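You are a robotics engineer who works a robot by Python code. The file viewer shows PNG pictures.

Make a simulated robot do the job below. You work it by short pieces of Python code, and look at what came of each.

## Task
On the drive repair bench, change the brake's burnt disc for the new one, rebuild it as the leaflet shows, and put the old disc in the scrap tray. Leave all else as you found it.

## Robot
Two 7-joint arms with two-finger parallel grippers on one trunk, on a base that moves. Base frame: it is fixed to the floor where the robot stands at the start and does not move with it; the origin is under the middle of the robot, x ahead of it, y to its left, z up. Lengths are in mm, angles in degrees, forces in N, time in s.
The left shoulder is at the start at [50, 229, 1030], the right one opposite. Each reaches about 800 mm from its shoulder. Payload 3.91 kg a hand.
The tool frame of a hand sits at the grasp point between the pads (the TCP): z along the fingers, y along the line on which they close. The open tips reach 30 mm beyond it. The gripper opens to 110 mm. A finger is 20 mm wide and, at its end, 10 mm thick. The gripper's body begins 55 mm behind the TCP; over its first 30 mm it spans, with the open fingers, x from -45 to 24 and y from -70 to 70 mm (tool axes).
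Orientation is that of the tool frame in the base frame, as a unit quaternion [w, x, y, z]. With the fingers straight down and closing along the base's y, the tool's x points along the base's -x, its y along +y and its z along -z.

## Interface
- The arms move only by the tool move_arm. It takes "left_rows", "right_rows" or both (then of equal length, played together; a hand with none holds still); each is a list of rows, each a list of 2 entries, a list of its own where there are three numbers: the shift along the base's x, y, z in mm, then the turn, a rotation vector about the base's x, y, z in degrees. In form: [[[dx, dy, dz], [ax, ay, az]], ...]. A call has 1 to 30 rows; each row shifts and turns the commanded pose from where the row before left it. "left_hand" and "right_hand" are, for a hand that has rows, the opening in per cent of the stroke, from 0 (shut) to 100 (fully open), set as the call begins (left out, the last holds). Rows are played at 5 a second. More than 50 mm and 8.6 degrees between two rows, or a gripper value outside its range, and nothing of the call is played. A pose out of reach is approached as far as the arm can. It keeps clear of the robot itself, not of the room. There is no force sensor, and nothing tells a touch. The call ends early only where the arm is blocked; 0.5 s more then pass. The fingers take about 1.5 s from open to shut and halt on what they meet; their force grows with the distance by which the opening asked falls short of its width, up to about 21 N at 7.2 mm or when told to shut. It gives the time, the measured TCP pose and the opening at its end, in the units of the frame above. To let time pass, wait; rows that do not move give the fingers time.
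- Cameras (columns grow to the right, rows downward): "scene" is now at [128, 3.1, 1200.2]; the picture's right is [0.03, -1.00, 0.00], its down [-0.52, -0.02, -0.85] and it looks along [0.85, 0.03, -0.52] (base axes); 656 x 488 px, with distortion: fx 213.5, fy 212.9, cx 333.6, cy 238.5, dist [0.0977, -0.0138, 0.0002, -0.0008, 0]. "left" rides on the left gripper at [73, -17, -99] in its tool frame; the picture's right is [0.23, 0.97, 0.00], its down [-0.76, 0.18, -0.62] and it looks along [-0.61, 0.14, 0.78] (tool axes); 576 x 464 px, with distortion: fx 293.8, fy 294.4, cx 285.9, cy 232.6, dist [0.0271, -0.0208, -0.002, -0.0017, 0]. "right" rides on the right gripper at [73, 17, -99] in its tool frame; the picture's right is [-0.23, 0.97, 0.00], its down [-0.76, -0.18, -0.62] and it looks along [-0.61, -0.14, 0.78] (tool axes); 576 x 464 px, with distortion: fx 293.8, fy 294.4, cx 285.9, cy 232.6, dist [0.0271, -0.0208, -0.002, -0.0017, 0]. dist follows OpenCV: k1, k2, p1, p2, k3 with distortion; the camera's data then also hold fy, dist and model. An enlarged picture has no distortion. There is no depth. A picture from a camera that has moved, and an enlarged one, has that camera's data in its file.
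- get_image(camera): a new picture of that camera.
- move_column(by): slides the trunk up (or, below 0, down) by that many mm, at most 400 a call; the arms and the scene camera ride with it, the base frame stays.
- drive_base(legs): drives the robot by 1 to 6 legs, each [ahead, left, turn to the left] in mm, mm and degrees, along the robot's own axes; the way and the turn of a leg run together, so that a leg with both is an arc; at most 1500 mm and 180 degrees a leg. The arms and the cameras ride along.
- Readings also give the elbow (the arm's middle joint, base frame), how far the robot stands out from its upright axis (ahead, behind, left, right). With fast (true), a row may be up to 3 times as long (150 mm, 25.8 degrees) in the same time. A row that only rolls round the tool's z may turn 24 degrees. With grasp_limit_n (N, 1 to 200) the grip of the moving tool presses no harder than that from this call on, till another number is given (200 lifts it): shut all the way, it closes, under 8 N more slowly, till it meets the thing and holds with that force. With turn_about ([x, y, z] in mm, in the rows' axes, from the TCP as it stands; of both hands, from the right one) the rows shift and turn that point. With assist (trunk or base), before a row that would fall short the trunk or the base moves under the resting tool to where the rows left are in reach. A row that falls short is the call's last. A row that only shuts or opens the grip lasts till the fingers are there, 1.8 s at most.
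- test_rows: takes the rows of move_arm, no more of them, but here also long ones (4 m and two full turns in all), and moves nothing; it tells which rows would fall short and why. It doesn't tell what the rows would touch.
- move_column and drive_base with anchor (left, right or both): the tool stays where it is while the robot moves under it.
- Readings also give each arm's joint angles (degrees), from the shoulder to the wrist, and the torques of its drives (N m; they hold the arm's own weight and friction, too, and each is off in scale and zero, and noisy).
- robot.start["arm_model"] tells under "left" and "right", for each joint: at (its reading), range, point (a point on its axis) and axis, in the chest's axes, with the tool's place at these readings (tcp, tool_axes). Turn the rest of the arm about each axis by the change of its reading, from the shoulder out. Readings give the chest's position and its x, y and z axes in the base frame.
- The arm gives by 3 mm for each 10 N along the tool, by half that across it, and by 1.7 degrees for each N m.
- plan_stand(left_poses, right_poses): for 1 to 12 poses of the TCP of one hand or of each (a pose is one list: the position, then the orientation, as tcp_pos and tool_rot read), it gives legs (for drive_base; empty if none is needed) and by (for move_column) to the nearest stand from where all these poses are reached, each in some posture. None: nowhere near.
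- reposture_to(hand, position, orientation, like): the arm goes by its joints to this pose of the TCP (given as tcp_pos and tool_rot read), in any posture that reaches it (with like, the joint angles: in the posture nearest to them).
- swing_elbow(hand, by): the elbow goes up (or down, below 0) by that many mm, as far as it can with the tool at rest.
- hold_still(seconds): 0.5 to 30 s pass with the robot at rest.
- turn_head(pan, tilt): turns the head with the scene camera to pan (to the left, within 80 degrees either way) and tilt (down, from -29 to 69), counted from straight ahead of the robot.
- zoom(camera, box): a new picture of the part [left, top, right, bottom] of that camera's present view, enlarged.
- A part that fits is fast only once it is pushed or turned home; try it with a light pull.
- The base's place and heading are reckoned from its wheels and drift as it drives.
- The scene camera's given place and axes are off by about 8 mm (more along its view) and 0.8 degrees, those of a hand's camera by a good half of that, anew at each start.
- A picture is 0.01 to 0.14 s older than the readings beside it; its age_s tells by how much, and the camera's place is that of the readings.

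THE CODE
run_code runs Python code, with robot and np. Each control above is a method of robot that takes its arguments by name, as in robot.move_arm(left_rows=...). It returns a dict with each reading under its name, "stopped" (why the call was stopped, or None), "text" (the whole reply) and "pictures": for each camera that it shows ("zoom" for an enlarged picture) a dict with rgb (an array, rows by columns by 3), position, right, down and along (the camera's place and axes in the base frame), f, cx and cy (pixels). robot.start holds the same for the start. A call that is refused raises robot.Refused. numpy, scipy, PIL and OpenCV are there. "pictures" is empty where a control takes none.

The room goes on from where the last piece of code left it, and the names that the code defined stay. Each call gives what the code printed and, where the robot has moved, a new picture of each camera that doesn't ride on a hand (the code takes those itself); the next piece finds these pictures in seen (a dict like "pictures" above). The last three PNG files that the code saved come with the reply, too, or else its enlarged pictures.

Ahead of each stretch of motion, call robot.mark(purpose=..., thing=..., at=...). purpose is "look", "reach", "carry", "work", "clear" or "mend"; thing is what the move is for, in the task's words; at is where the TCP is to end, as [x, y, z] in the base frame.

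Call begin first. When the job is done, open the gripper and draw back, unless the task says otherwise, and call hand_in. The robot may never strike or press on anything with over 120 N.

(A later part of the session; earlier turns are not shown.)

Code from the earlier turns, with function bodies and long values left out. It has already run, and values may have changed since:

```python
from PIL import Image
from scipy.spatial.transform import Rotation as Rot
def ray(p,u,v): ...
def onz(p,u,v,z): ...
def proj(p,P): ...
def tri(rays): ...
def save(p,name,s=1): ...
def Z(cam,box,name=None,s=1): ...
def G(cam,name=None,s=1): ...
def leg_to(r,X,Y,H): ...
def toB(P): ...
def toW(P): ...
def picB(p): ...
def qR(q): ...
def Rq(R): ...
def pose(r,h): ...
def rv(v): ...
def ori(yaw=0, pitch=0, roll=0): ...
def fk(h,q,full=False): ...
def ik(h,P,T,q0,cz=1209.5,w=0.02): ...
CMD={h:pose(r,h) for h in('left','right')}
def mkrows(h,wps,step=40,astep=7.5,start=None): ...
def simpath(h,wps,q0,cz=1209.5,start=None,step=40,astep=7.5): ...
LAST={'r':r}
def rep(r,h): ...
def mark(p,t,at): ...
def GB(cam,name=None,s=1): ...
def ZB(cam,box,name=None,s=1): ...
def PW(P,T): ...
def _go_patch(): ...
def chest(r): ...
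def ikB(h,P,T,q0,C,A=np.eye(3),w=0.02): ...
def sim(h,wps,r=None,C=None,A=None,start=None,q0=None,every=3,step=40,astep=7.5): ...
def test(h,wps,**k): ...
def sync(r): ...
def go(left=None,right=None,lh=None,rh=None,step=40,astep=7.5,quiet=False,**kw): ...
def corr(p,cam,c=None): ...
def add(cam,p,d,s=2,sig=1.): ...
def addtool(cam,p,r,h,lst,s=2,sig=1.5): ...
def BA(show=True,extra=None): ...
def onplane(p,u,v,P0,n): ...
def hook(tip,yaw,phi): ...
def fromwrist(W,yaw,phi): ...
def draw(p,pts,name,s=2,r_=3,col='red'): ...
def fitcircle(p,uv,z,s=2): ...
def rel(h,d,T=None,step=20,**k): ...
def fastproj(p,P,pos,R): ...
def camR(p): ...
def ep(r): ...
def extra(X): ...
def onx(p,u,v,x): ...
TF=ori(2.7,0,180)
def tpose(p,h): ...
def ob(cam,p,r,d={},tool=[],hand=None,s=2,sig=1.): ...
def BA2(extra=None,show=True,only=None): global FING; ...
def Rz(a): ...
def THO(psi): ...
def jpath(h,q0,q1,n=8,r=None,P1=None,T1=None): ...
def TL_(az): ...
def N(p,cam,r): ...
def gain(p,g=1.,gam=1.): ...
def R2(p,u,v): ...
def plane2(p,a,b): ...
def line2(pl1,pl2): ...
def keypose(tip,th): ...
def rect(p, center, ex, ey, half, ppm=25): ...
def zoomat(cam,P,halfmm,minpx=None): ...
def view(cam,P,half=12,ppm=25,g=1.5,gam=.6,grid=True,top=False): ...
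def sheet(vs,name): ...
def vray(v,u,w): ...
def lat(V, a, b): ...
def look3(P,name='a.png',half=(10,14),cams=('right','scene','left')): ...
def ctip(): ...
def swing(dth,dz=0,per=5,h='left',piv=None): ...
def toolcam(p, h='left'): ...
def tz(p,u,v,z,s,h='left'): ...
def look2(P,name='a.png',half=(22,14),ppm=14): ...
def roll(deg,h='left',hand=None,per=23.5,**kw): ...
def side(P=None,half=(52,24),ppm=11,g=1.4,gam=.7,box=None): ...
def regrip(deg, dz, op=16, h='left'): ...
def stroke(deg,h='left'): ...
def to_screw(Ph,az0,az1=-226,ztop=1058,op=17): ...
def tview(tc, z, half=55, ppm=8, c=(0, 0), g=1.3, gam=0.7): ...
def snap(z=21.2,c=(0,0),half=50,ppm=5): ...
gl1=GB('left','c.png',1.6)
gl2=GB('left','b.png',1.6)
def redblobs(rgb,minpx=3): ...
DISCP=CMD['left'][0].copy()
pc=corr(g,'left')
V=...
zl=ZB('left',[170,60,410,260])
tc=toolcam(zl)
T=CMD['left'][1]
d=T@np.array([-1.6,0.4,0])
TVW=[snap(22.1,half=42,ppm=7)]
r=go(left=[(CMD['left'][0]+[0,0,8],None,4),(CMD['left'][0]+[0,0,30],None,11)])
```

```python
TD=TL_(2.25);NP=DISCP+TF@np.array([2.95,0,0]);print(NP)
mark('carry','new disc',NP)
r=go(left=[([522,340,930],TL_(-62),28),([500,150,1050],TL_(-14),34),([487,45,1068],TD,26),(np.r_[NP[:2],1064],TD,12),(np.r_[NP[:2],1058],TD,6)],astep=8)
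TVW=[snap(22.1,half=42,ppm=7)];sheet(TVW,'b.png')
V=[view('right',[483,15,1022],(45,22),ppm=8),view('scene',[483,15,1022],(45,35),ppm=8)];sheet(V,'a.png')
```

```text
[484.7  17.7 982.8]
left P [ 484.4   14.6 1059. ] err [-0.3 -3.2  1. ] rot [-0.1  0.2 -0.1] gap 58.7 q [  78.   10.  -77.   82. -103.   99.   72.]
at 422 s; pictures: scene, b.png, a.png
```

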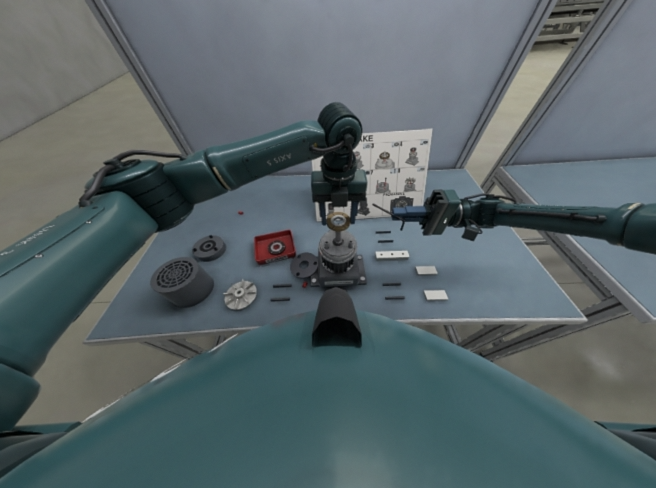

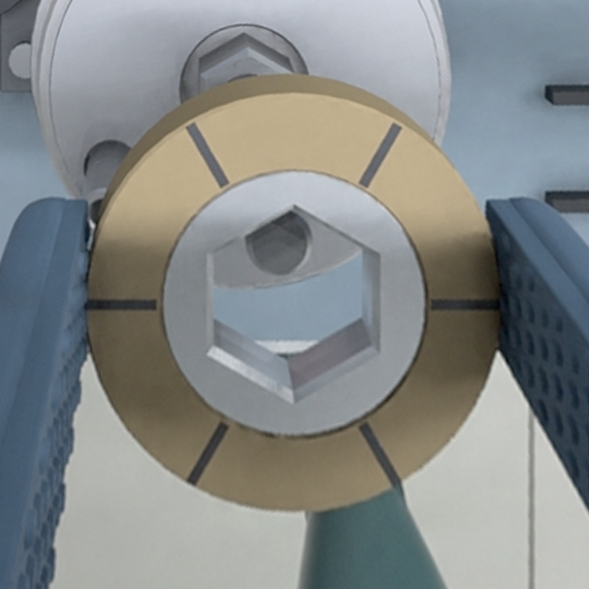

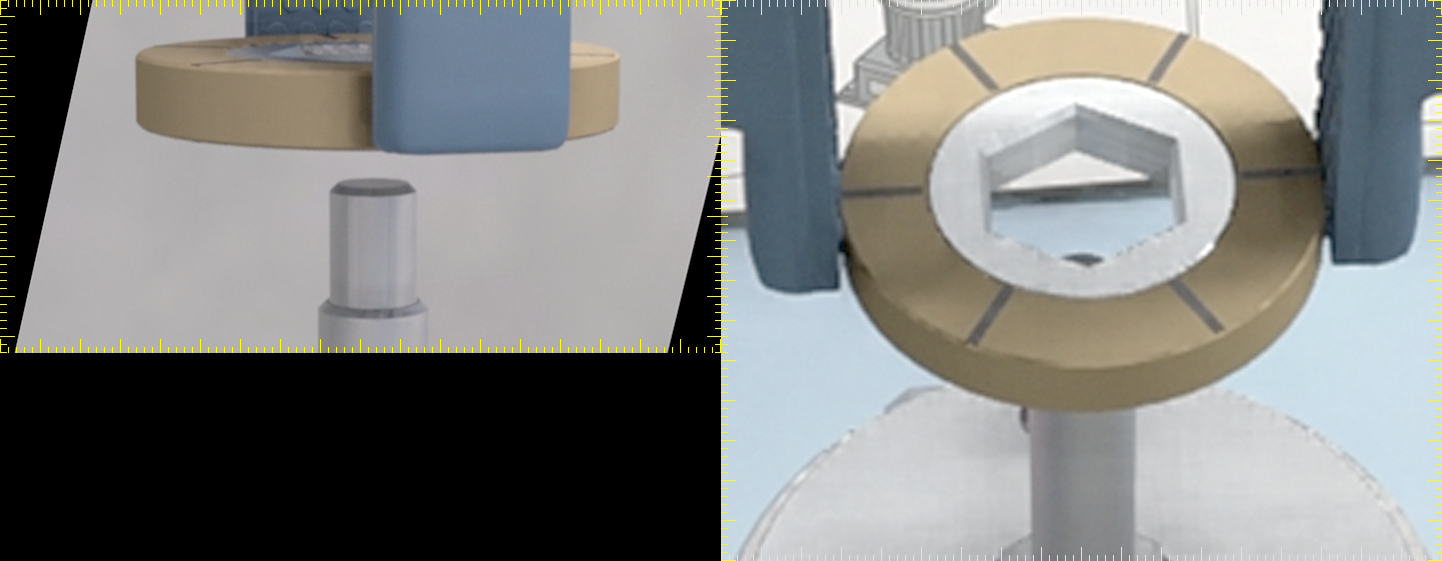

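```python
r=go(left=[(np.r_[NP[:2],1012],TD,15),(np.r_[NP[:2],994.5],TD,6)]);print(r['left_joint torques'])
TVW=[snap(22.1,half=42,ppm=9)];sheet(TVW,'b.png')
V=[view('right',[483,15,967],(45,22),ppm=10),view('scene',[483,15,967],(45,35),ppm=10)];sheet(V,'a.png')
```

```text
left P [483.6  15.5 996.8] err [-1.2 -2.3  2.3] rot [-0.1  0.2 -0.1] gap 58.7 q [  73.   10.  -81.   80. -108.   93.   70.]
[16.68, 0.23, 4.84, 1.44, 0.08, -0.08, 0.12]
at 424 s; pictures: scene, b.png, a.png
```

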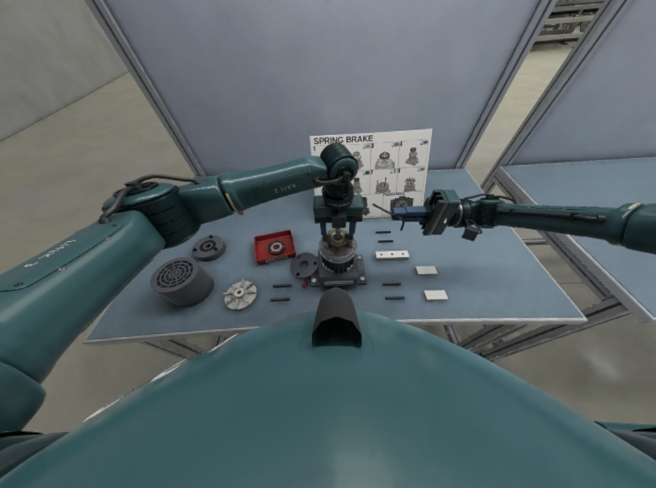

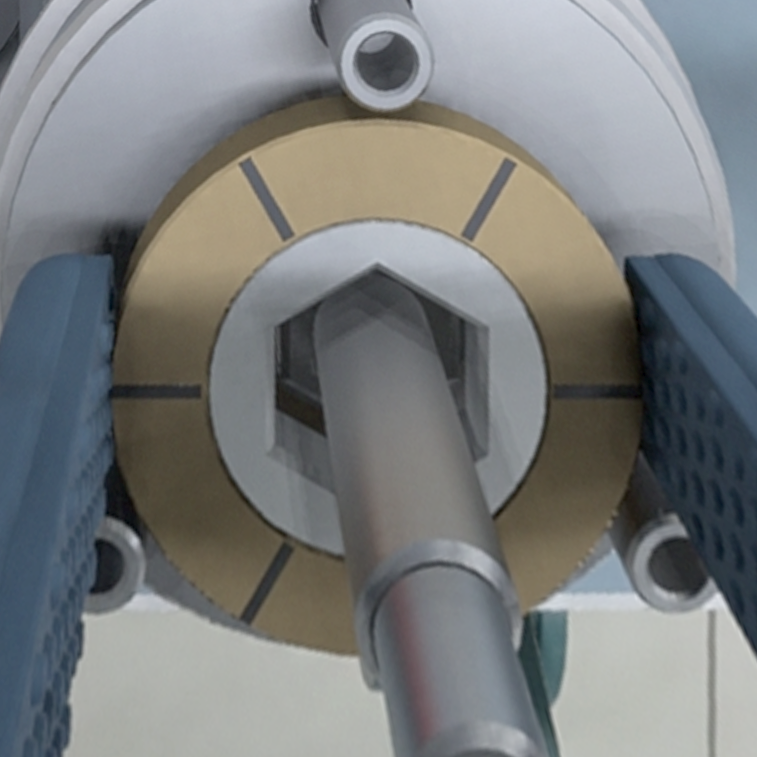

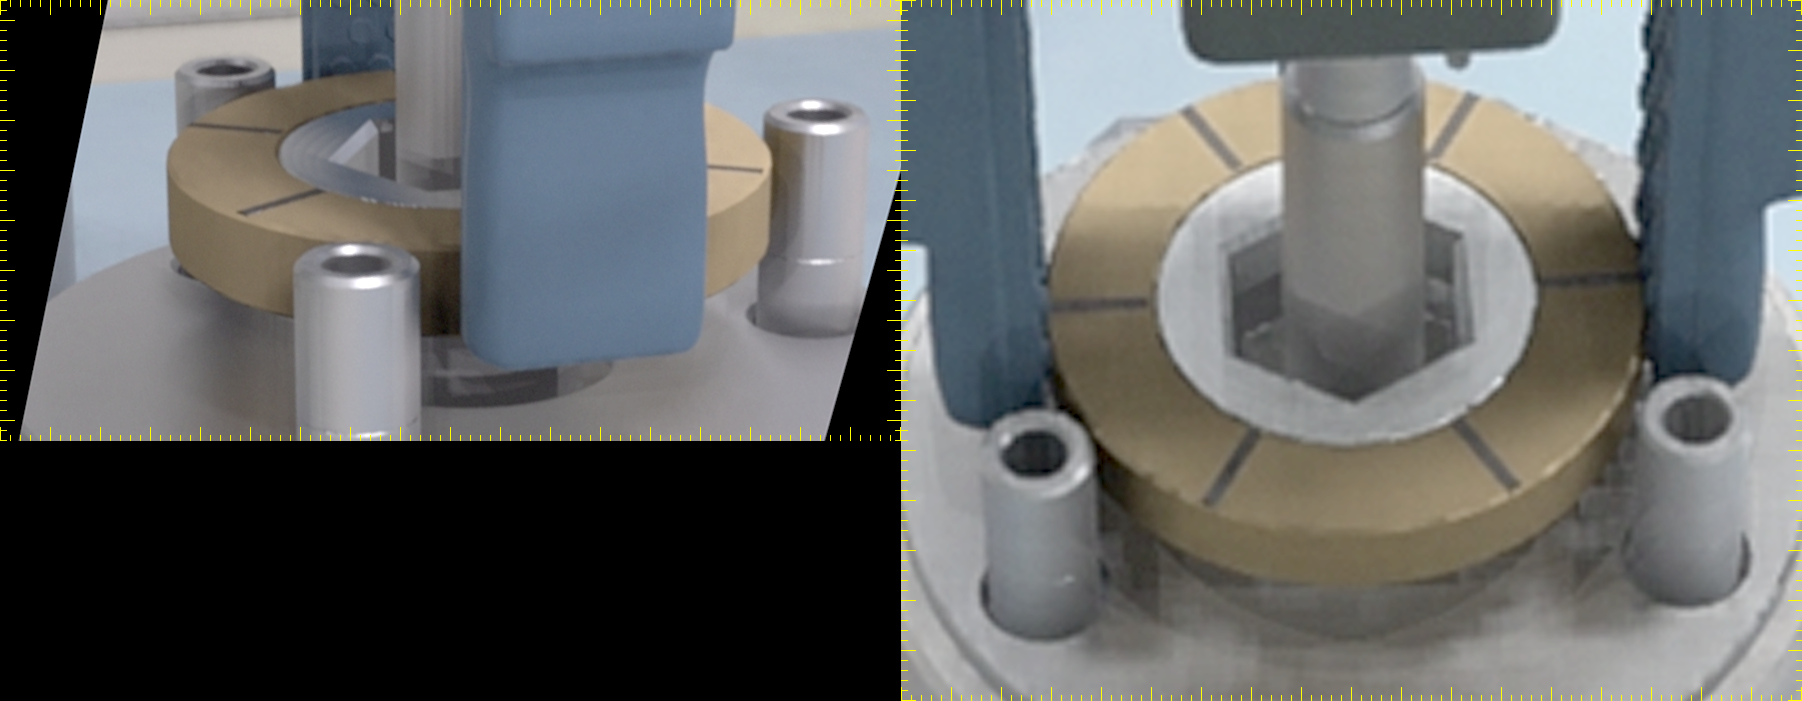

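```python
T=CMD['left'][1]
rel('left',T@np.array([-0.4,0.75,0])+[0,0,-1],quiet=True)
SV=[];TVW=[]
for dz in (-4,-4):
    r=rel('left',[0,0,dz],step=2);print(r['left_joint torques'])
    SV.append(view('right',[483,15,962],(45,22),ppm=10));TVW.append(snap(22.1,half=42,ppm=8))
    if r['left_joint torques'][0]<14.5: break
sheet(SV,'a.png');sheet(TVW,'b.png')
```

```text
left P [485.   15.9 991.3] err [ 0.6 -1.1  1.8] rot [-0.1  0.2  0. ] gap 58.7 q [  72.   10.  -81.   80. -108.   92.   70.]
[16.64, -0.38, 4.8, 1.72, 0.04, -0.1, 0.05]
left P [484.6  15.3 987.8] err [ 0.2 -1.6  2.3] rot [-0.1  0.2  0. ] gap 58.7 q [  72.   10.  -81.   80. -108.   92.   70.]
[16.15, -0.19, 5.05, 2.5, 0.07, -0.26, 0.16]
at 427 s; pictures: scene, a.png, b.png
```

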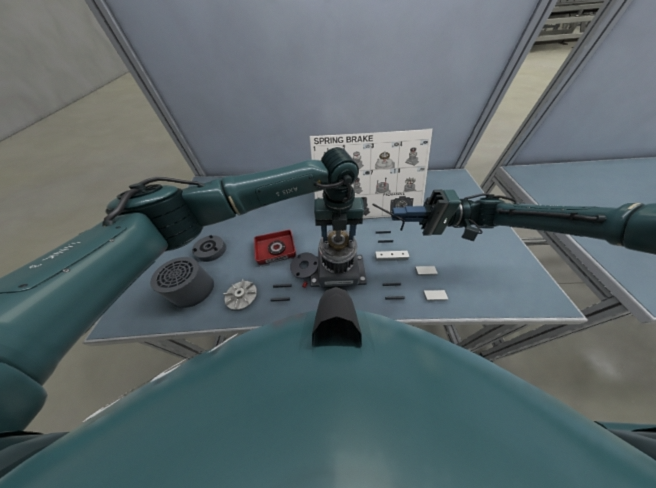

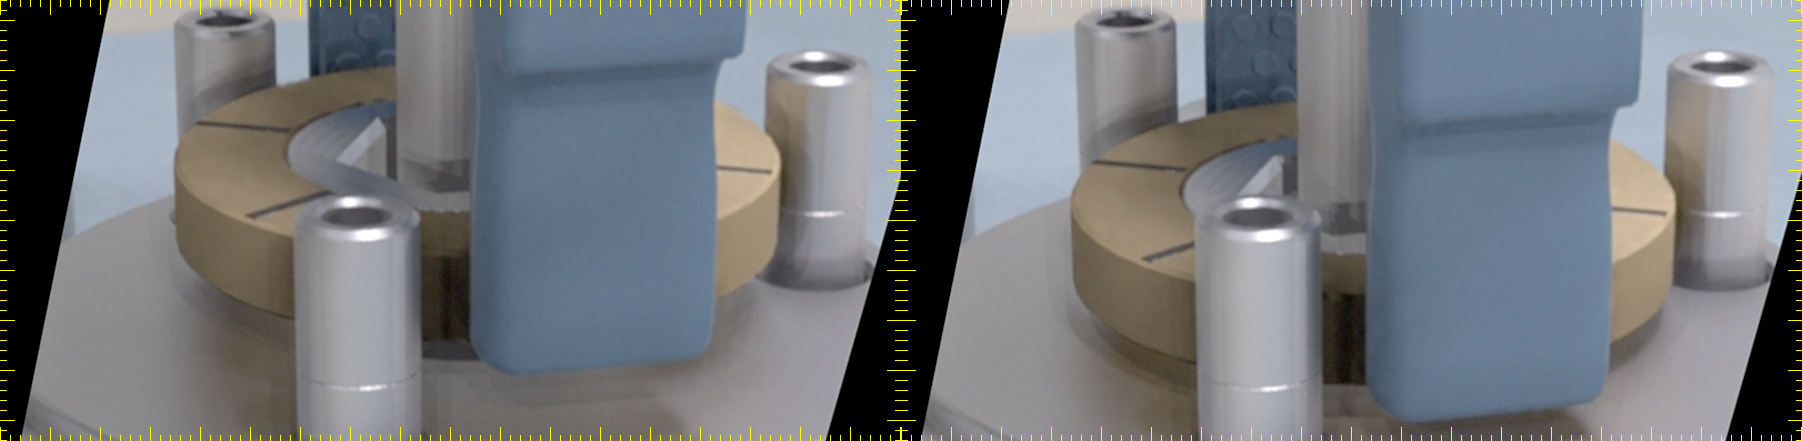

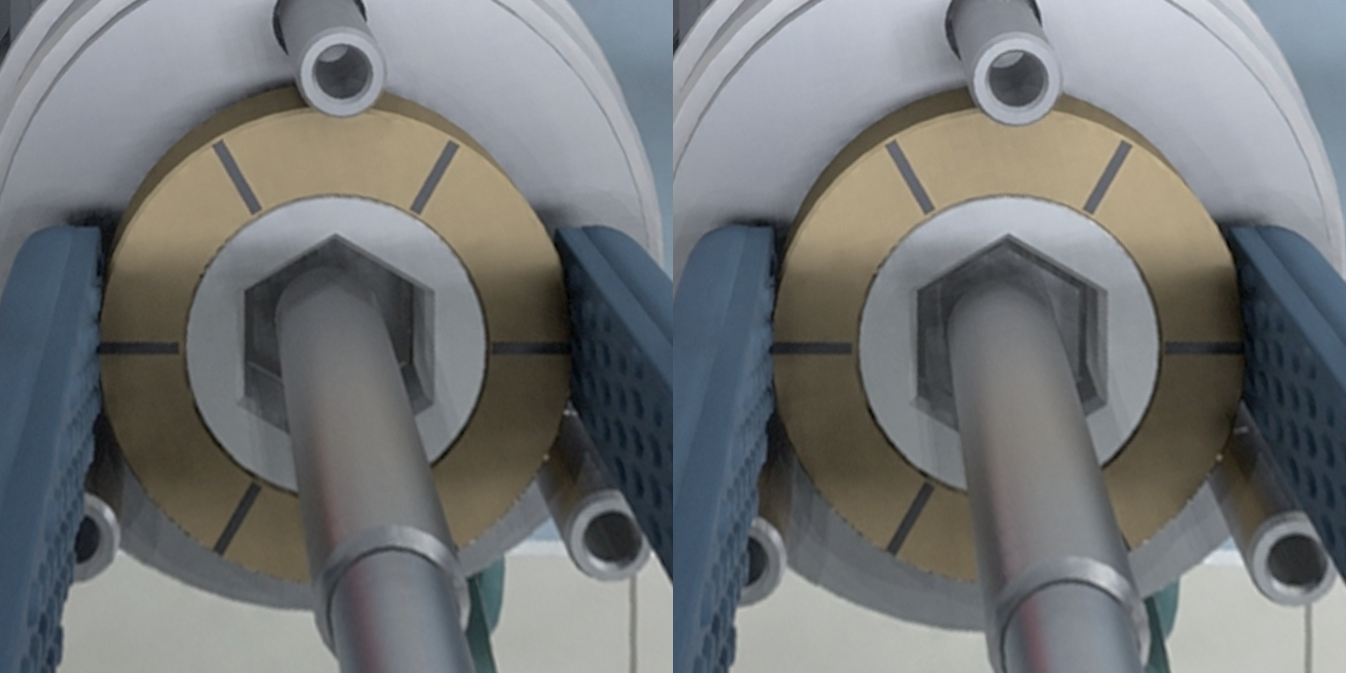

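```python
r=rel('left',[0,0,-3.6],step=2);print(r['left_joint torques'])
mark('clear','new disc',[484.4,17,1060])
go(left=[(None,None)],lh=66,quiet=True)
go(left=[(CMD['left'][0]+[0,0,15],None,8)],quiet=True)
zl=ZB('left',[150,40,430,270]);Image.fromarray(tview(toolcam(zl),36.5,half=45,ppm=10)).save('b.png')
V=[view('right',[483,15,962],(55,30),ppm=8),view('scene',[483,15,962],(55,40),ppm=8)];sheet(V,'a.png')
V=[view('scene',[488,125,815],75,ppm=7,top=True),view('scene',[488,125,815],(65,55),ppm=7)];sheet(V,'c.png')
```

```text
left P [483.7  16.1 984.6] err [-0.6 -0.8  2.7] rot [0.  0.3 0. ] gap 58.7 q [  72.   10.  -82.   79. -109.   92.   70.]
[16.51, -0.84, 4.53, 2.28, 0.15, -0.63, 0.03]
at 429 s; pictures: scene, b.png, a.png, c.png
```

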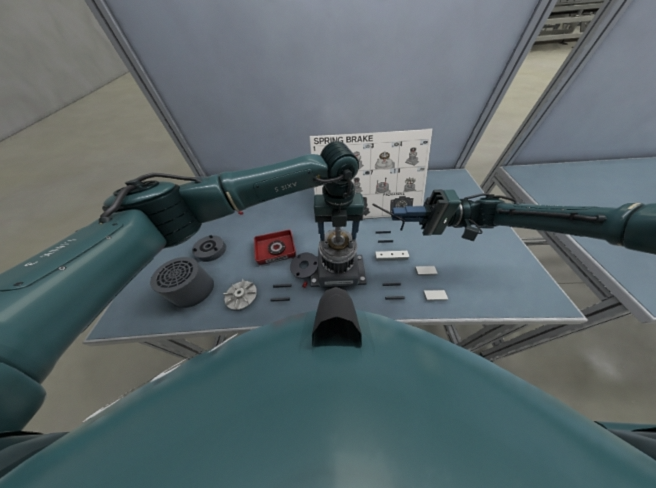

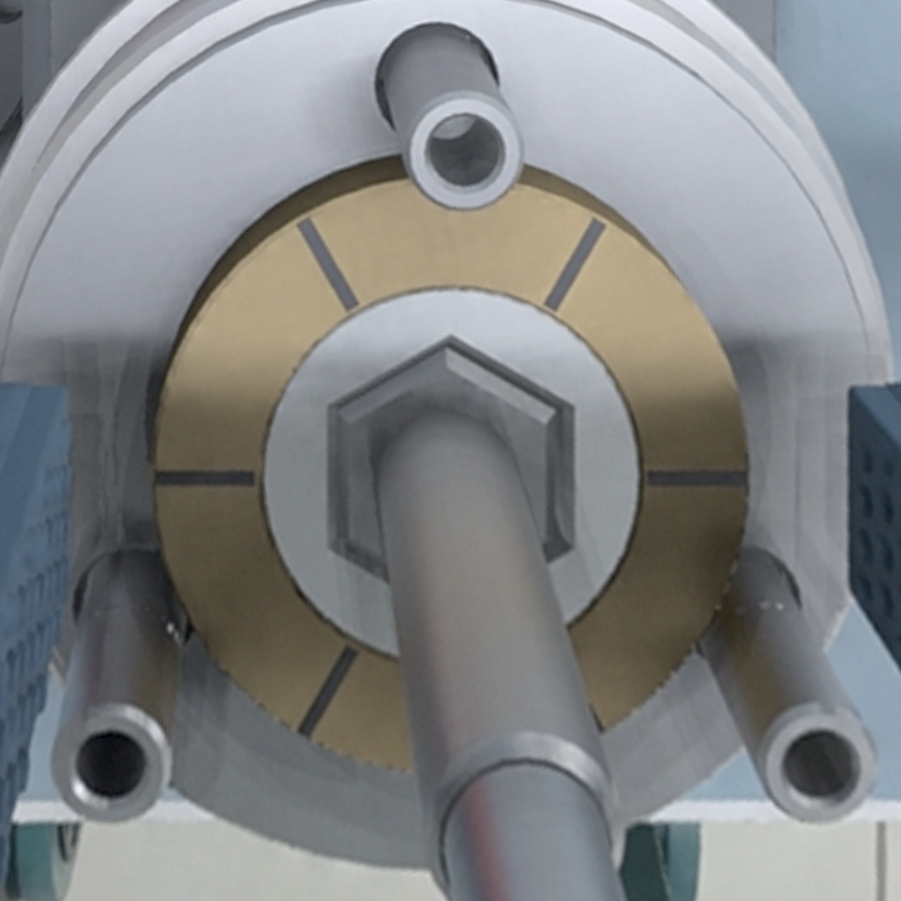

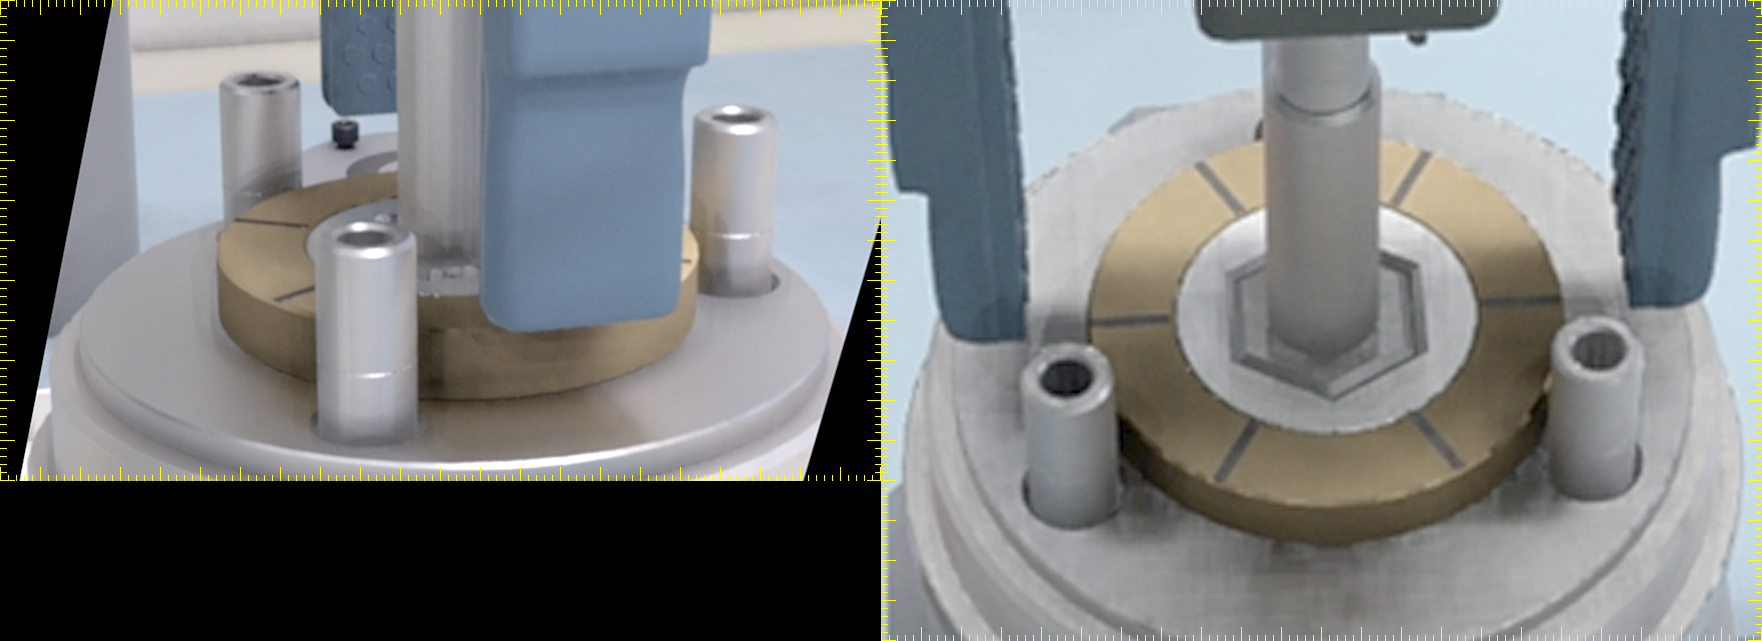

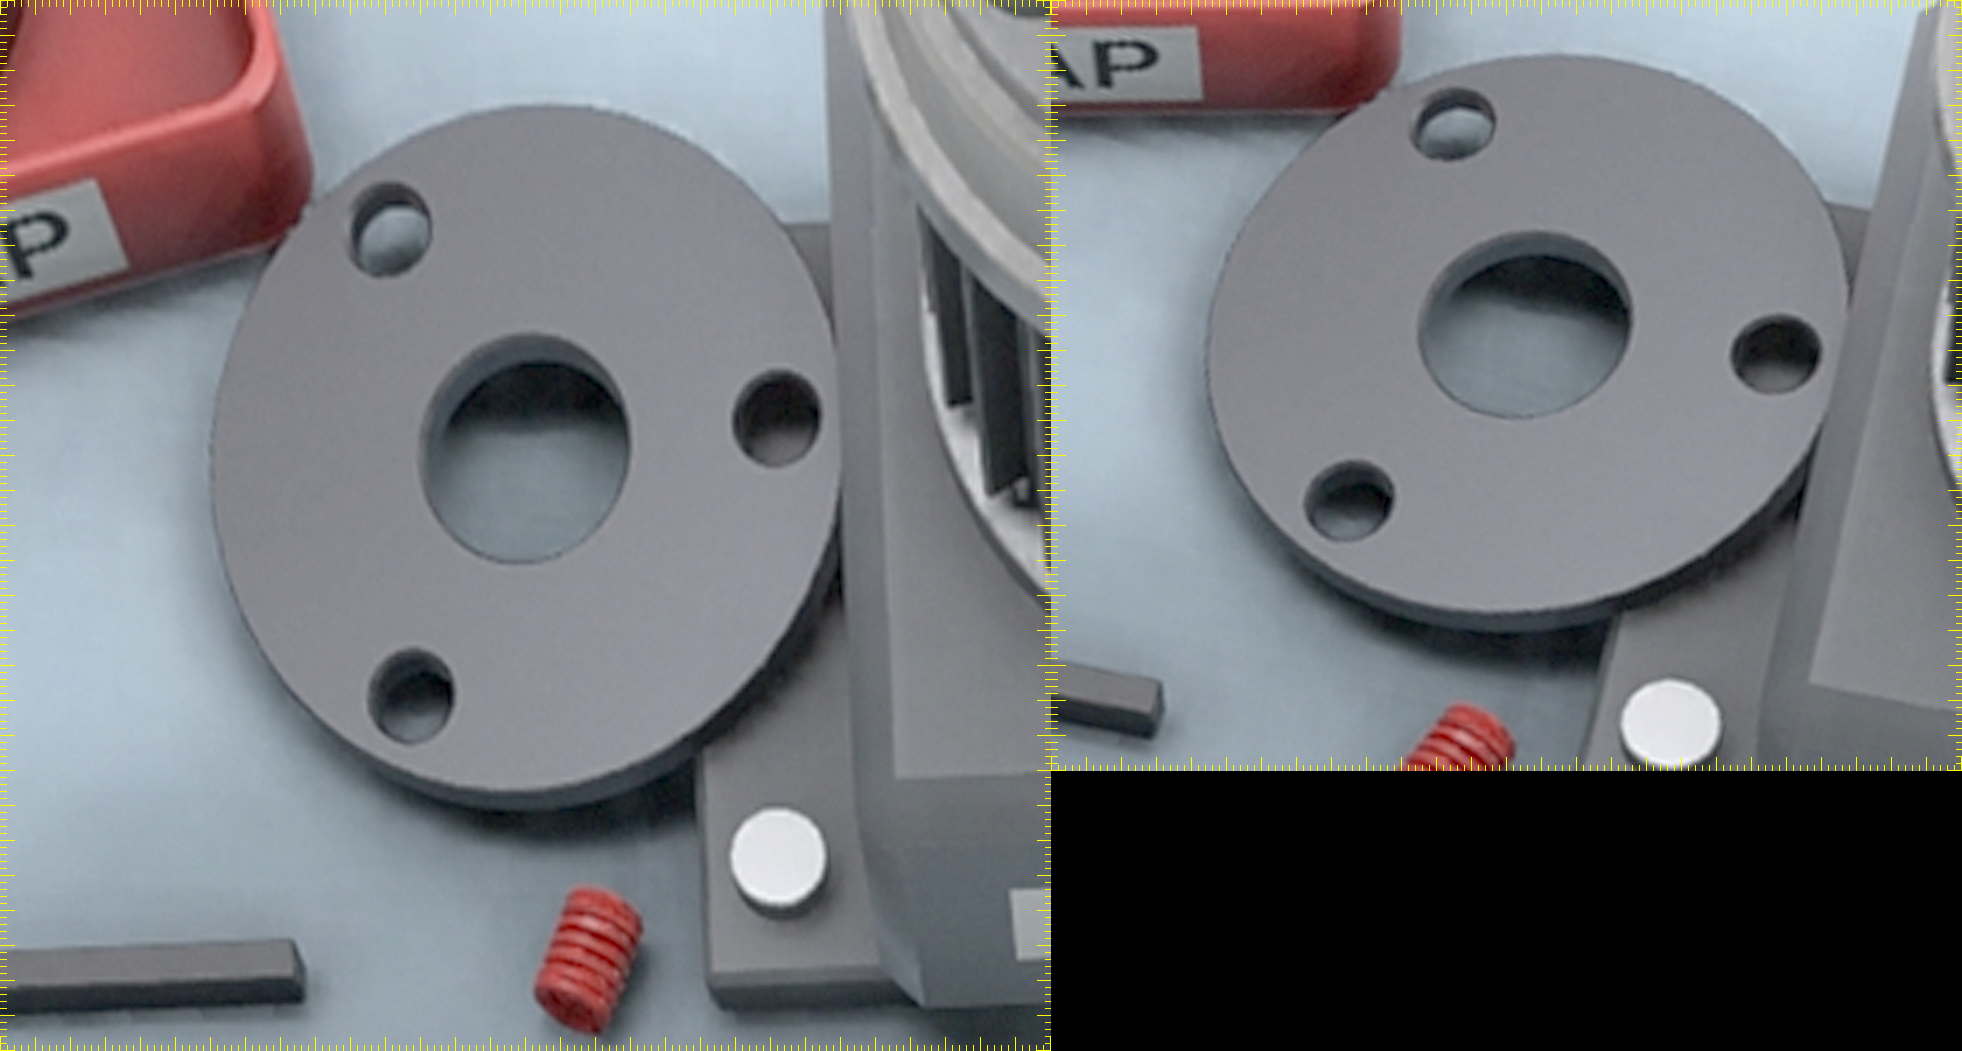

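```python
from scipy.optimize import least_squares
Vt=view('scene',[488,125,815],75,ppm=7,top=True);ps=corr(Vt['raw'],'scene')
def top2B(V,u,v):
    W,H=V['I'].size;return V['P']+(u-W//2)/V['ppm']*V['ex']+(H//2-v)/V['ppm']*V['ey']
obsS=[top2B(Vt,*uv) for uv in [(391,229),(777,418),(411,696),(525,448)]]
cS=Vt['pos']
# second view: left camera picture taken above the motor
pl=corr(gl2,'left');pl1=corr(gl1,'left')
def rayd(p,u,v,s): 
    q=onz(p,u/s,v/s,815);d=q-p['position'];return p['position'],d/np.linalg.norm(d)
rays=[(i,cS,(q-cS)/np.linalg.norm(q-cS)) for i,q in enumerate(obsS)]
rays+=[(1,)+rayd(pl,357,76,1.6),(2,)+rayd(pl,271,104,1.6),(3,)+rayd(pl,299,57,1.6)]
rays+=[(1,)+rayd(pl1,652,48,1.6),(2,)+rayd(pl1,525,86,1.6)]
def model(x):
    R=Rot.from_rotvec([x[3],x[4],0]).as_matrix()@Rot.from_rotvec([0,0,x[5]]).as_matrix()
    L=[37*np.array([np.cos(a),np.sin(a),0]) for a in np.radians([0,-120,120])]+[np.zeros(3)]
    return [x[:3]+R@l for l in L],R
def res(x,w=1):
    M,_=model(x);return np.concatenate([np.cross(M[i]-o,d)*(1 if k<4 else w) for k,(i,o,d) in enumerate(rays)])
for w in (0.05,0.3,1):
    s_=least_squares(res,[490,125,818,-0.2,0,0.5],args=(w,));M,Rp=model(s_.x);print(w,s_.x[:3],np.degrees(s_.x[3:]),'n',Rp[:,2].round(3),np.abs(s_.fun).max().round(2));print(np.round(M,1))
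im=Vt['raw']['rgb'].astype(float);Image.fromarray((np.clip(im/255*3.5,0,1)**.7*255).astype(np.uint8)).resize((1312,976),Image.LANCZOS).save('a.png')
```

```text
0.05 [498.5 124.9 815.8] [-8.7 -4.5 31.4] n [-0.1  0.2  1. ] 0.1
[[530.1 144.1 815.3]
 [499.1  88.3 821.5]
 [466.2 142.2 810.5]
 [498.5 124.9 815.8]]
0.3 [498.4 124.9 815.9] [-8.5 -4.4 31.4] n [-0.1  0.1  1. ] 0.56
[[530.  144.2 815.4]
 [499.1  88.3 821.4]
 [466.1 142.2 810.8]
 [498.4 124.9 815.9]]
1 [498.2 125.3 815.6] [-7.4 -3.9 31.6] n [-0.1  0.1  1. ] 1.25
[[529.8 144.7 815.3]
 [499.1  88.7 820.5]
 [465.9 142.6 811.1]
 [498.2 125.3 815.6]]
at 429 s; pictures: a.png
```

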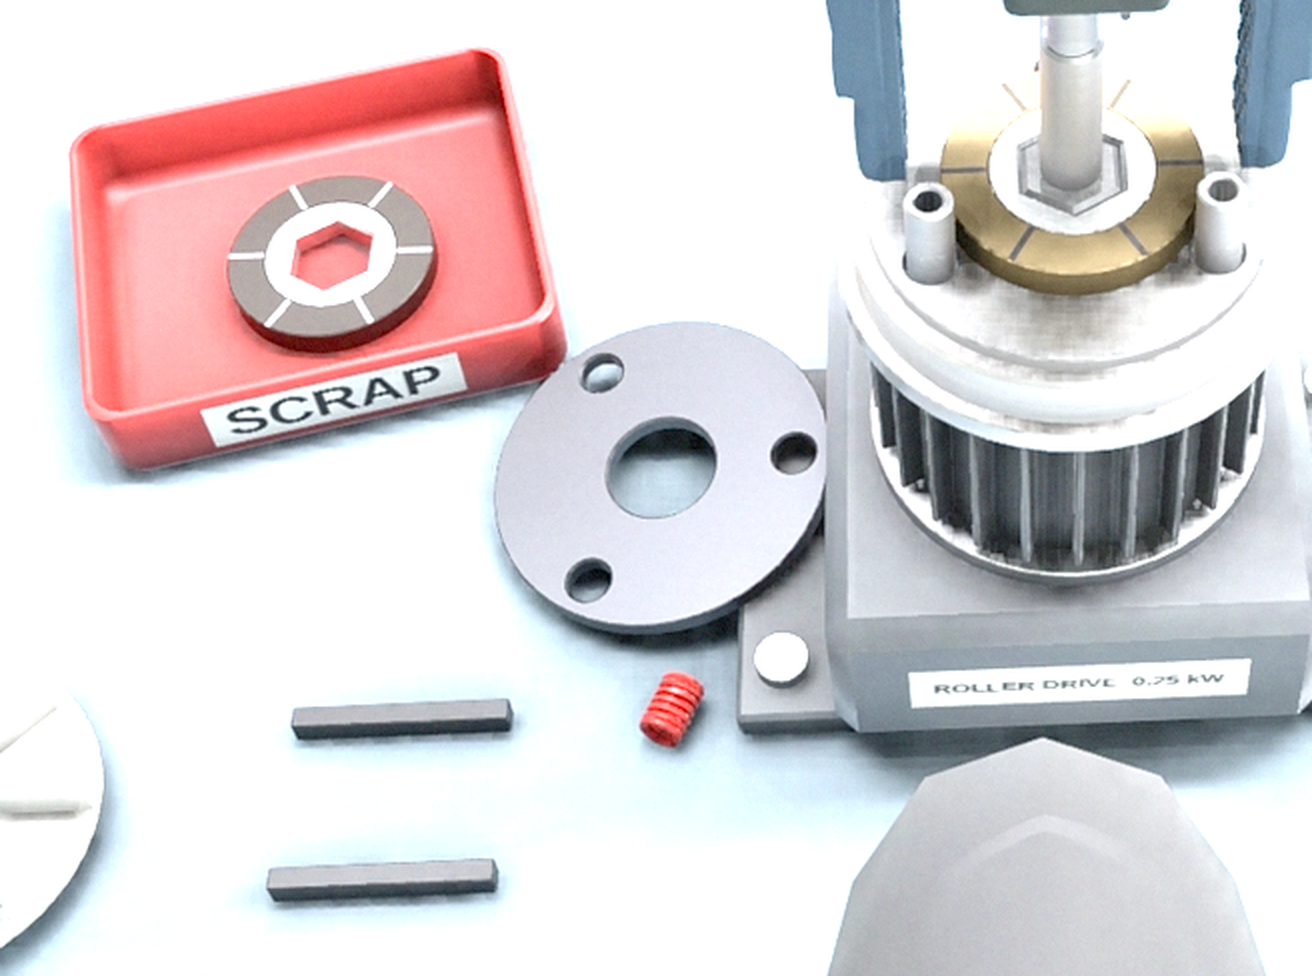

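```python
AX=np.array([482.9,14.6,0])
def TH(beta,s,pitch=0):
    z=-np.array([np.cos(np.radians(beta)),np.sin(np.radians(beta)),0]);y=np.array([0,0,float(s)]);return np.stack([np.cross(y,z),y,z],1)
def radv(b): return np.array([np.cos(np.radians(b)),np.sin(np.radians(b)),0])
C,A=chest(LAST['r']);q0=np.array(LAST['r']['left_joint angles']);print(C,q0)
rng=np.random.default_rng(0);LIM=np.array(robot.start['arm_model']['left']['range'])
for beta in (47.7,77.7,92.7,107.7,167.7,197.7):
    P=AX+62*radv(beta)+[0,0,975]
    sols=[]
    for k in range(14):
        qi=q0 if k==0 else rng.uniform(LIM[:,0]*.7,LIM[:,1]*.7)
        q,e=ikB('left',P,TH(beta,1),qi,C,A,w=0.002)
        if e<1.5: sols.append(q)
    print(beta,len(sols))
    for q in sols[:6]:
        pts=fk('left',q,True)[2];print('   ',q.round(),'elb',(A@pts[3]+C).round(),'wr',(A@pts[5]+C).round())
```

```text
[  11.1   23.2 1266.5] [  72.9    9.8  -80.7   79.8 -107.5   93.    70.4]
47.7 0
77.7 9
    [ 34.  14. -27.  56. -64.  89.  -7.] elb [ 246.  320. 1027.] wr [537. 261. 975.]
    [ 80. -16. 144.  56. 114. 115. -58.] elb [ 355.  178. 1200.] wr [537. 261. 975.]
    [ 81. -15. 147.  56. 111. 114. -59.] elb [ 357.  184. 1204.] wr [537. 261. 975.]
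    [ 57.  28. -86.  56. -11.  74. -27.] elb [ 297.  381. 1112.] wr [537. 261. 975.]
    [ 49.  27. -69.  56. -25.  76. -20.] elb [ 281.  375. 1085.] wr [537. 261. 975.]
    [ 81. -15. 147.  56. 111. 114. -59.] elb [ 357.  184. 1204.] wr [537. 261. 975.]
92.7 9
    [ 19.  16. -19.  77. -69.  73.   1.] elb [178. 332. 990.] wr [471. 266. 975.]
    [ 20.  17. -20.  77. -68.  73.   0.] elb [179. 336. 992.] wr [471. 266. 975.]
    [ 17.   2.  -0.  77. -88.  88.   4.] elb [170. 263. 976.] wr [471. 266. 975.]
    [ 19.  14. -16.  77. -73.  76.   2.] elb [175. 321. 986.] wr [471. 266. 975.]
    [  69.   37. -114.   77. -154.  -53.  128.] elb [ 300.  423. 1167.] wr [471. 266. 975.]
    [ 28.  29. -42.  77. 133. -60. 172.] elb [ 202.  390. 1027.] wr [471. 266. 975.]
107.7 13
    [  6.  14. -14.  92. -78.  59.   6.] elb [113. 322. 968.] wr [406. 255. 975.]
    [ 35.  43. -69.  92.  -7.  30. -36.] elb [ 203.  452. 1075.] wr [406. 255. 975.]
    [ 23.  38. -50.  92. -34.  34. -16.] elb [ 171.  431. 1037.] wr [406. 255. 975.]
    [ 21.  37. -48.  92. 143. -35. 166.] elb [ 167.  427. 1032.] wr [406. 255. 975.]
    [ 17.  33. -41.  92. 133. -38. 172.] elb [ 154.  412. 1017.] wr [406. 255. 975.]
    [ 48.  45. -88.  92.  19.  31. -56.] elb [ 234.  459. 1113.] wr [406. 255. 975.]
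167.7 13
    [ -26.  -18.  -22.  109. -146.   -1.   30.] elb [-53. 147. 997.] wr [237.  68. 975.]
    [-27. -19. -22. 109. 164.  -1.  80.] elb [ -54.  142. 1000.] wr [237.  68. 975.]
    [ -27.  -19.  -22.  109.  -14.    1. -102.] elb [-54. 142. 999.] wr [237.  68. 975.]
    [-14.   3. -39. 109.  97.  27. 166.] elb [  2. 256. 961.] wr [237.  68. 975.]
    [  6.  19. -62. 109. -72. -52.  -6.] elb [101. 337. 970.] wr [237.  68. 975.]
    [-27. -19. -22. 109. -19.   1. -97.] elb [ -54.  142. 1000.] wr [237.  68. 975.]
197.7 9
    [  -9.  -16.  -46.   88. -106.  -62.   -4.] elb [ 30. 151. 975.] wr [243. -62. 975.]
    [  43.   -0. -102.   88.  -43. -115.   10.] elb [ 268.  231. 1037.] wr [243. -62. 975.]
    [ 14.  -2. -71.  88. -77. -89.  -5.] elb [143. 222. 969.] wr [243. -62. 975.]
    [  -8.  -16.  -46.   88. -105.  -62.   -4.] elb [ 33. 153. 973.] wr [243. -62. 975.]
    [  6.  -6. -62.  88. -87. -80.  -6.] elb [101. 203. 962.] wr [243. -62. 975.]
    [  9.  -4. -65.  88. -83. -84.  -6.] elb [118. 211. 964.] wr [243. -62. 975.]
at 429 s; pictures: none, as the robot has not moved
```

```python
mark('mend','armature plate',[498.5,127.5,829])
go(left=[([484.4,17,1060],None,32)],quiet=True)
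go(left=[([497,135,1055],TL_(45),40),([498.8,134,930],TL_(83),40),([498.8,128.5,885],None,23),([498.8,128,856],None,15)],lh=94,astep=8.3)
zl=ZB('left',[140,30,440,270]);tc=toolcam(zl)
Image.fromarray(tview(tc,42,half=62,ppm=8)).save('b.png')
V=[view('scene',[488,125,840],(85,70),ppm=6)];sheet(V,'a.png')
```

```text
left P [499.7 124.8 858. ] err [ 0.9 -3.2  2. ] rot [-0.1  0.2  0.1] gap 104.0 q [  56.   22.  -78.   75. -120.   81.  136.]
at 433 s; pictures: scene, b.png, a.png
```

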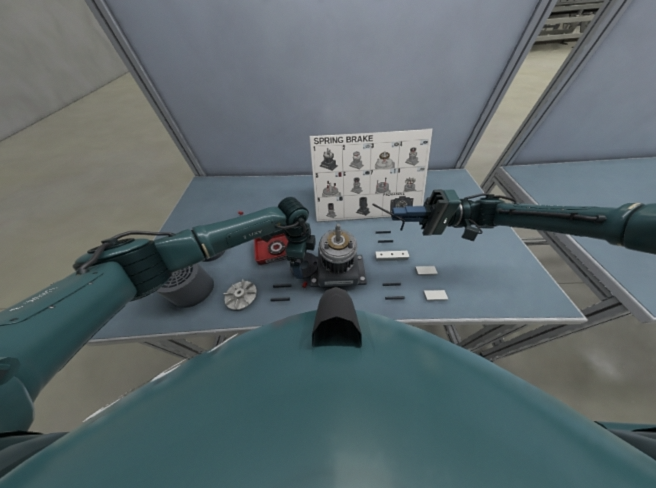

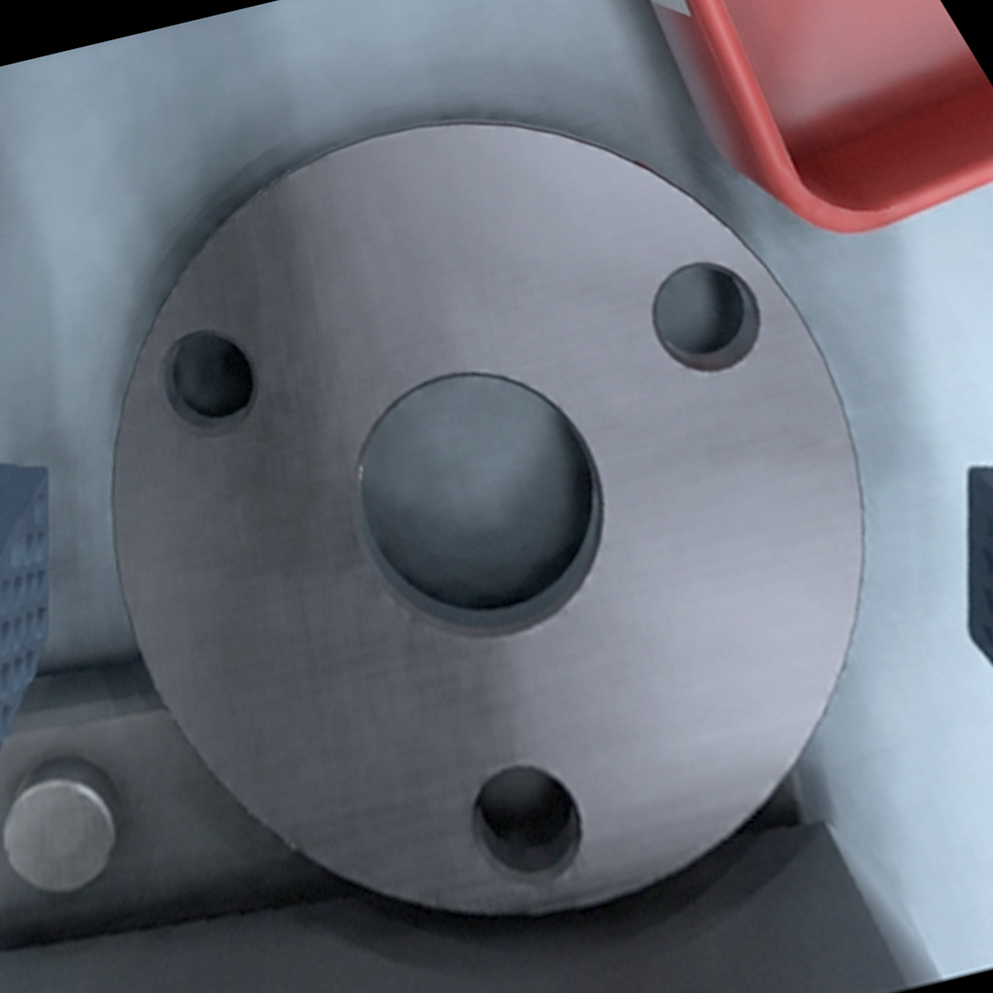

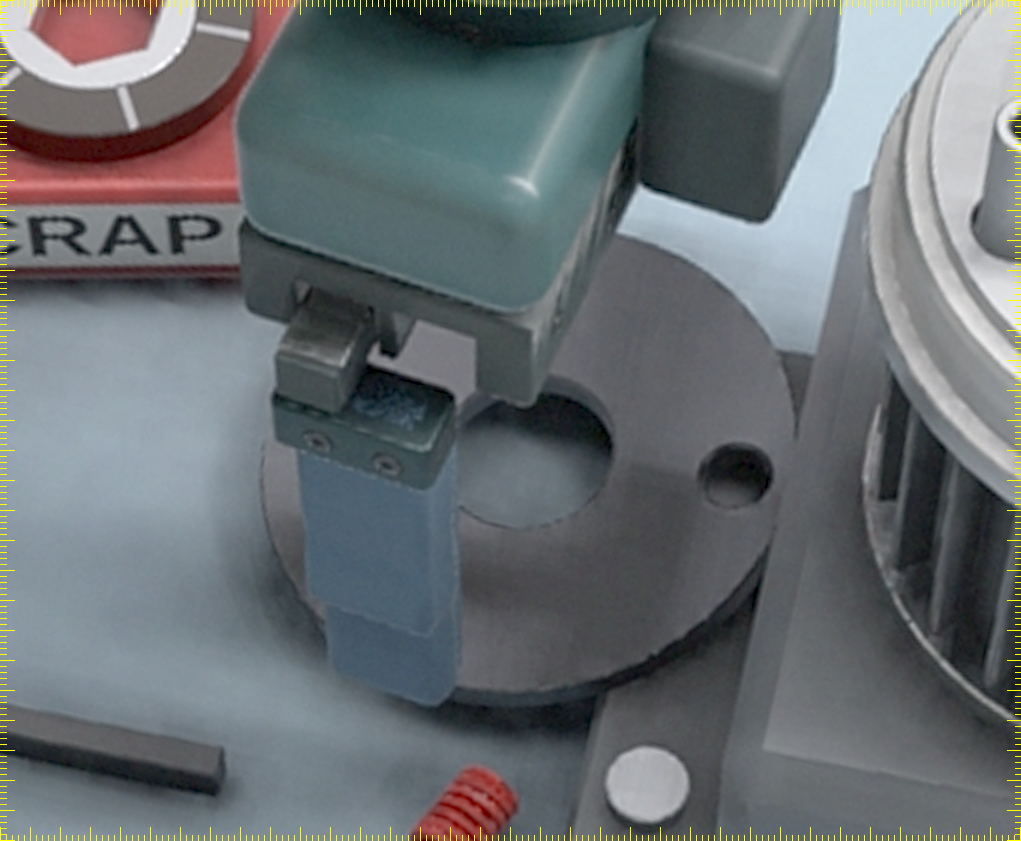

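```python
cam=tc['position'];print(cam)
def tv2T(u,v,z,half,ppm,c=(0,0)): return np.array([c[0]+(half*ppm-v)/ppm,c[1]+(u-half*ppm)/ppm,z])
def fitplate(holes,rim,cam,x0,Rr=46.75,idx=(0,1,2)):
    def f(x):
        R=Rot.from_rotvec([x[3],x[4],0]).as_matrix()@Rot.from_rotvec([0,0,x[5]]).as_matrix();n=R[:,2];out=[]
        def loc(q): d=q-cam;t=(x[:3]-cam)@n/(d@n);return (R.T@(cam+t*d-x[:3]))[:2]
        for k,q in zip(idx,holes):
            a=np.radians(120*k);out+=list(loc(q)-(37*np.array([np.cos(a),np.sin(a)]) if k<3 else 0))
        for q in rim: out.append(np.linalg.norm(loc(q))-Rr)
        return np.array(out)
    s=least_squares(f,x0);x=s.x;R=Rot.from_rotvec([x[3],x[4],0]).as_matrix()@Rot.from_rotvec([0,0,x[5]]).as_matrix()
    return x,R,s.fun
H=[tv2T(u,v,42,62,8) for u,v in [(707,317),(527,822),(210,381),(479,505)]]
Rm=[tv2T(u,v,42,62,8) for u,v in [(113,495),(863,530),(470,124),(510,914),(205,243),(770,270),(200,757),(790,768)]]
x,R,e=fitplate(H,Rm,cam,[0,0,42,0,0.1,0.9],idx=(0,1,2,3));print(x[:3],np.degrees(x[3:]),R[:,2].round(3),e.round(2))
n=R[:,2]
for yy in (-46.75,46.75): print('top z at y',yy,x[2]-(n[1]*yy)/n[2])
```

```text
[  75.1  -17.1 -102.8]
[-1.  -2.2 42.4] [-4.9 -7.  51.3] [-0.1  0.1  1. ] [-0.1 -0.1  0.1 -0.1  0.1 -0.  -0.1  0.3 -0.  -0.1 -0.1  0.1  0.2  0.1
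 -0.   0. ]
top z at y -46.75 46.40693510087186
top z at y 46.75 38.358229617064296
at 433 s; pictures: none, as the robot has not moved
```

```python
T=CMD['left'][1];d=T@np.array([-1.0,-2.2,0]);P=CMD['left'][0]
r=go(left=[(P+d+[0,0,-10],None,10),(P+d+[0,0,-22],None,6),(P+d+[0,0,-26.7],None,3)]);print(r['left_joint torques'])
r=go(left=[(None,None)],lh=74);print(r['left_joint torques'])
TVW=[snap(15.7,half=60,ppm=7)]
P=CMD['left'][0]
r=go(left=[(P+[0,2,6],None,3),(P+[0,5,16],None,5)]);print(r['left_joint torques'])
TVW.append(snap(15.7,half=60,ppm=7));sheet(TVW,'b.png')
V=[view('scene',[488,125,825],(85,60),ppm=6)];sheet(V,'a.png')
```

```text
left P [496.2 124.5 831.2] err [-0.3 -2.8  1.9] rot [-0.1  0.1  0.1] gap 104.0 q [  54.   20.  -79.   72. -121.   78.  134.]
[15.08, 0.28, 4.19, 2.63, 0.12, 0.01, 0.16]
left P [496.  124.5 831.1] err [-0.5 -2.8  1.8] rot [-0.1  0.1  0.1] gap 92.7 q [  54.   20.  -79.   72. -121.   78.  135.]
[16.13, 0.8, 4.17, 2.91, 0.06, -0.06, 0.12]
left P [497.1 131.  847.3] err [ 0.6 -1.3  2. ] rot [-0.1  0.1  0.1] gap 92.7 q [  55.   22.  -78.   75. -120.   79.  135.]
[17.54, 0.6, 4.55, 2.83, 0.15, 0.15, 0.13]
at 437 s; pictures: scene, b.png, a.png
```

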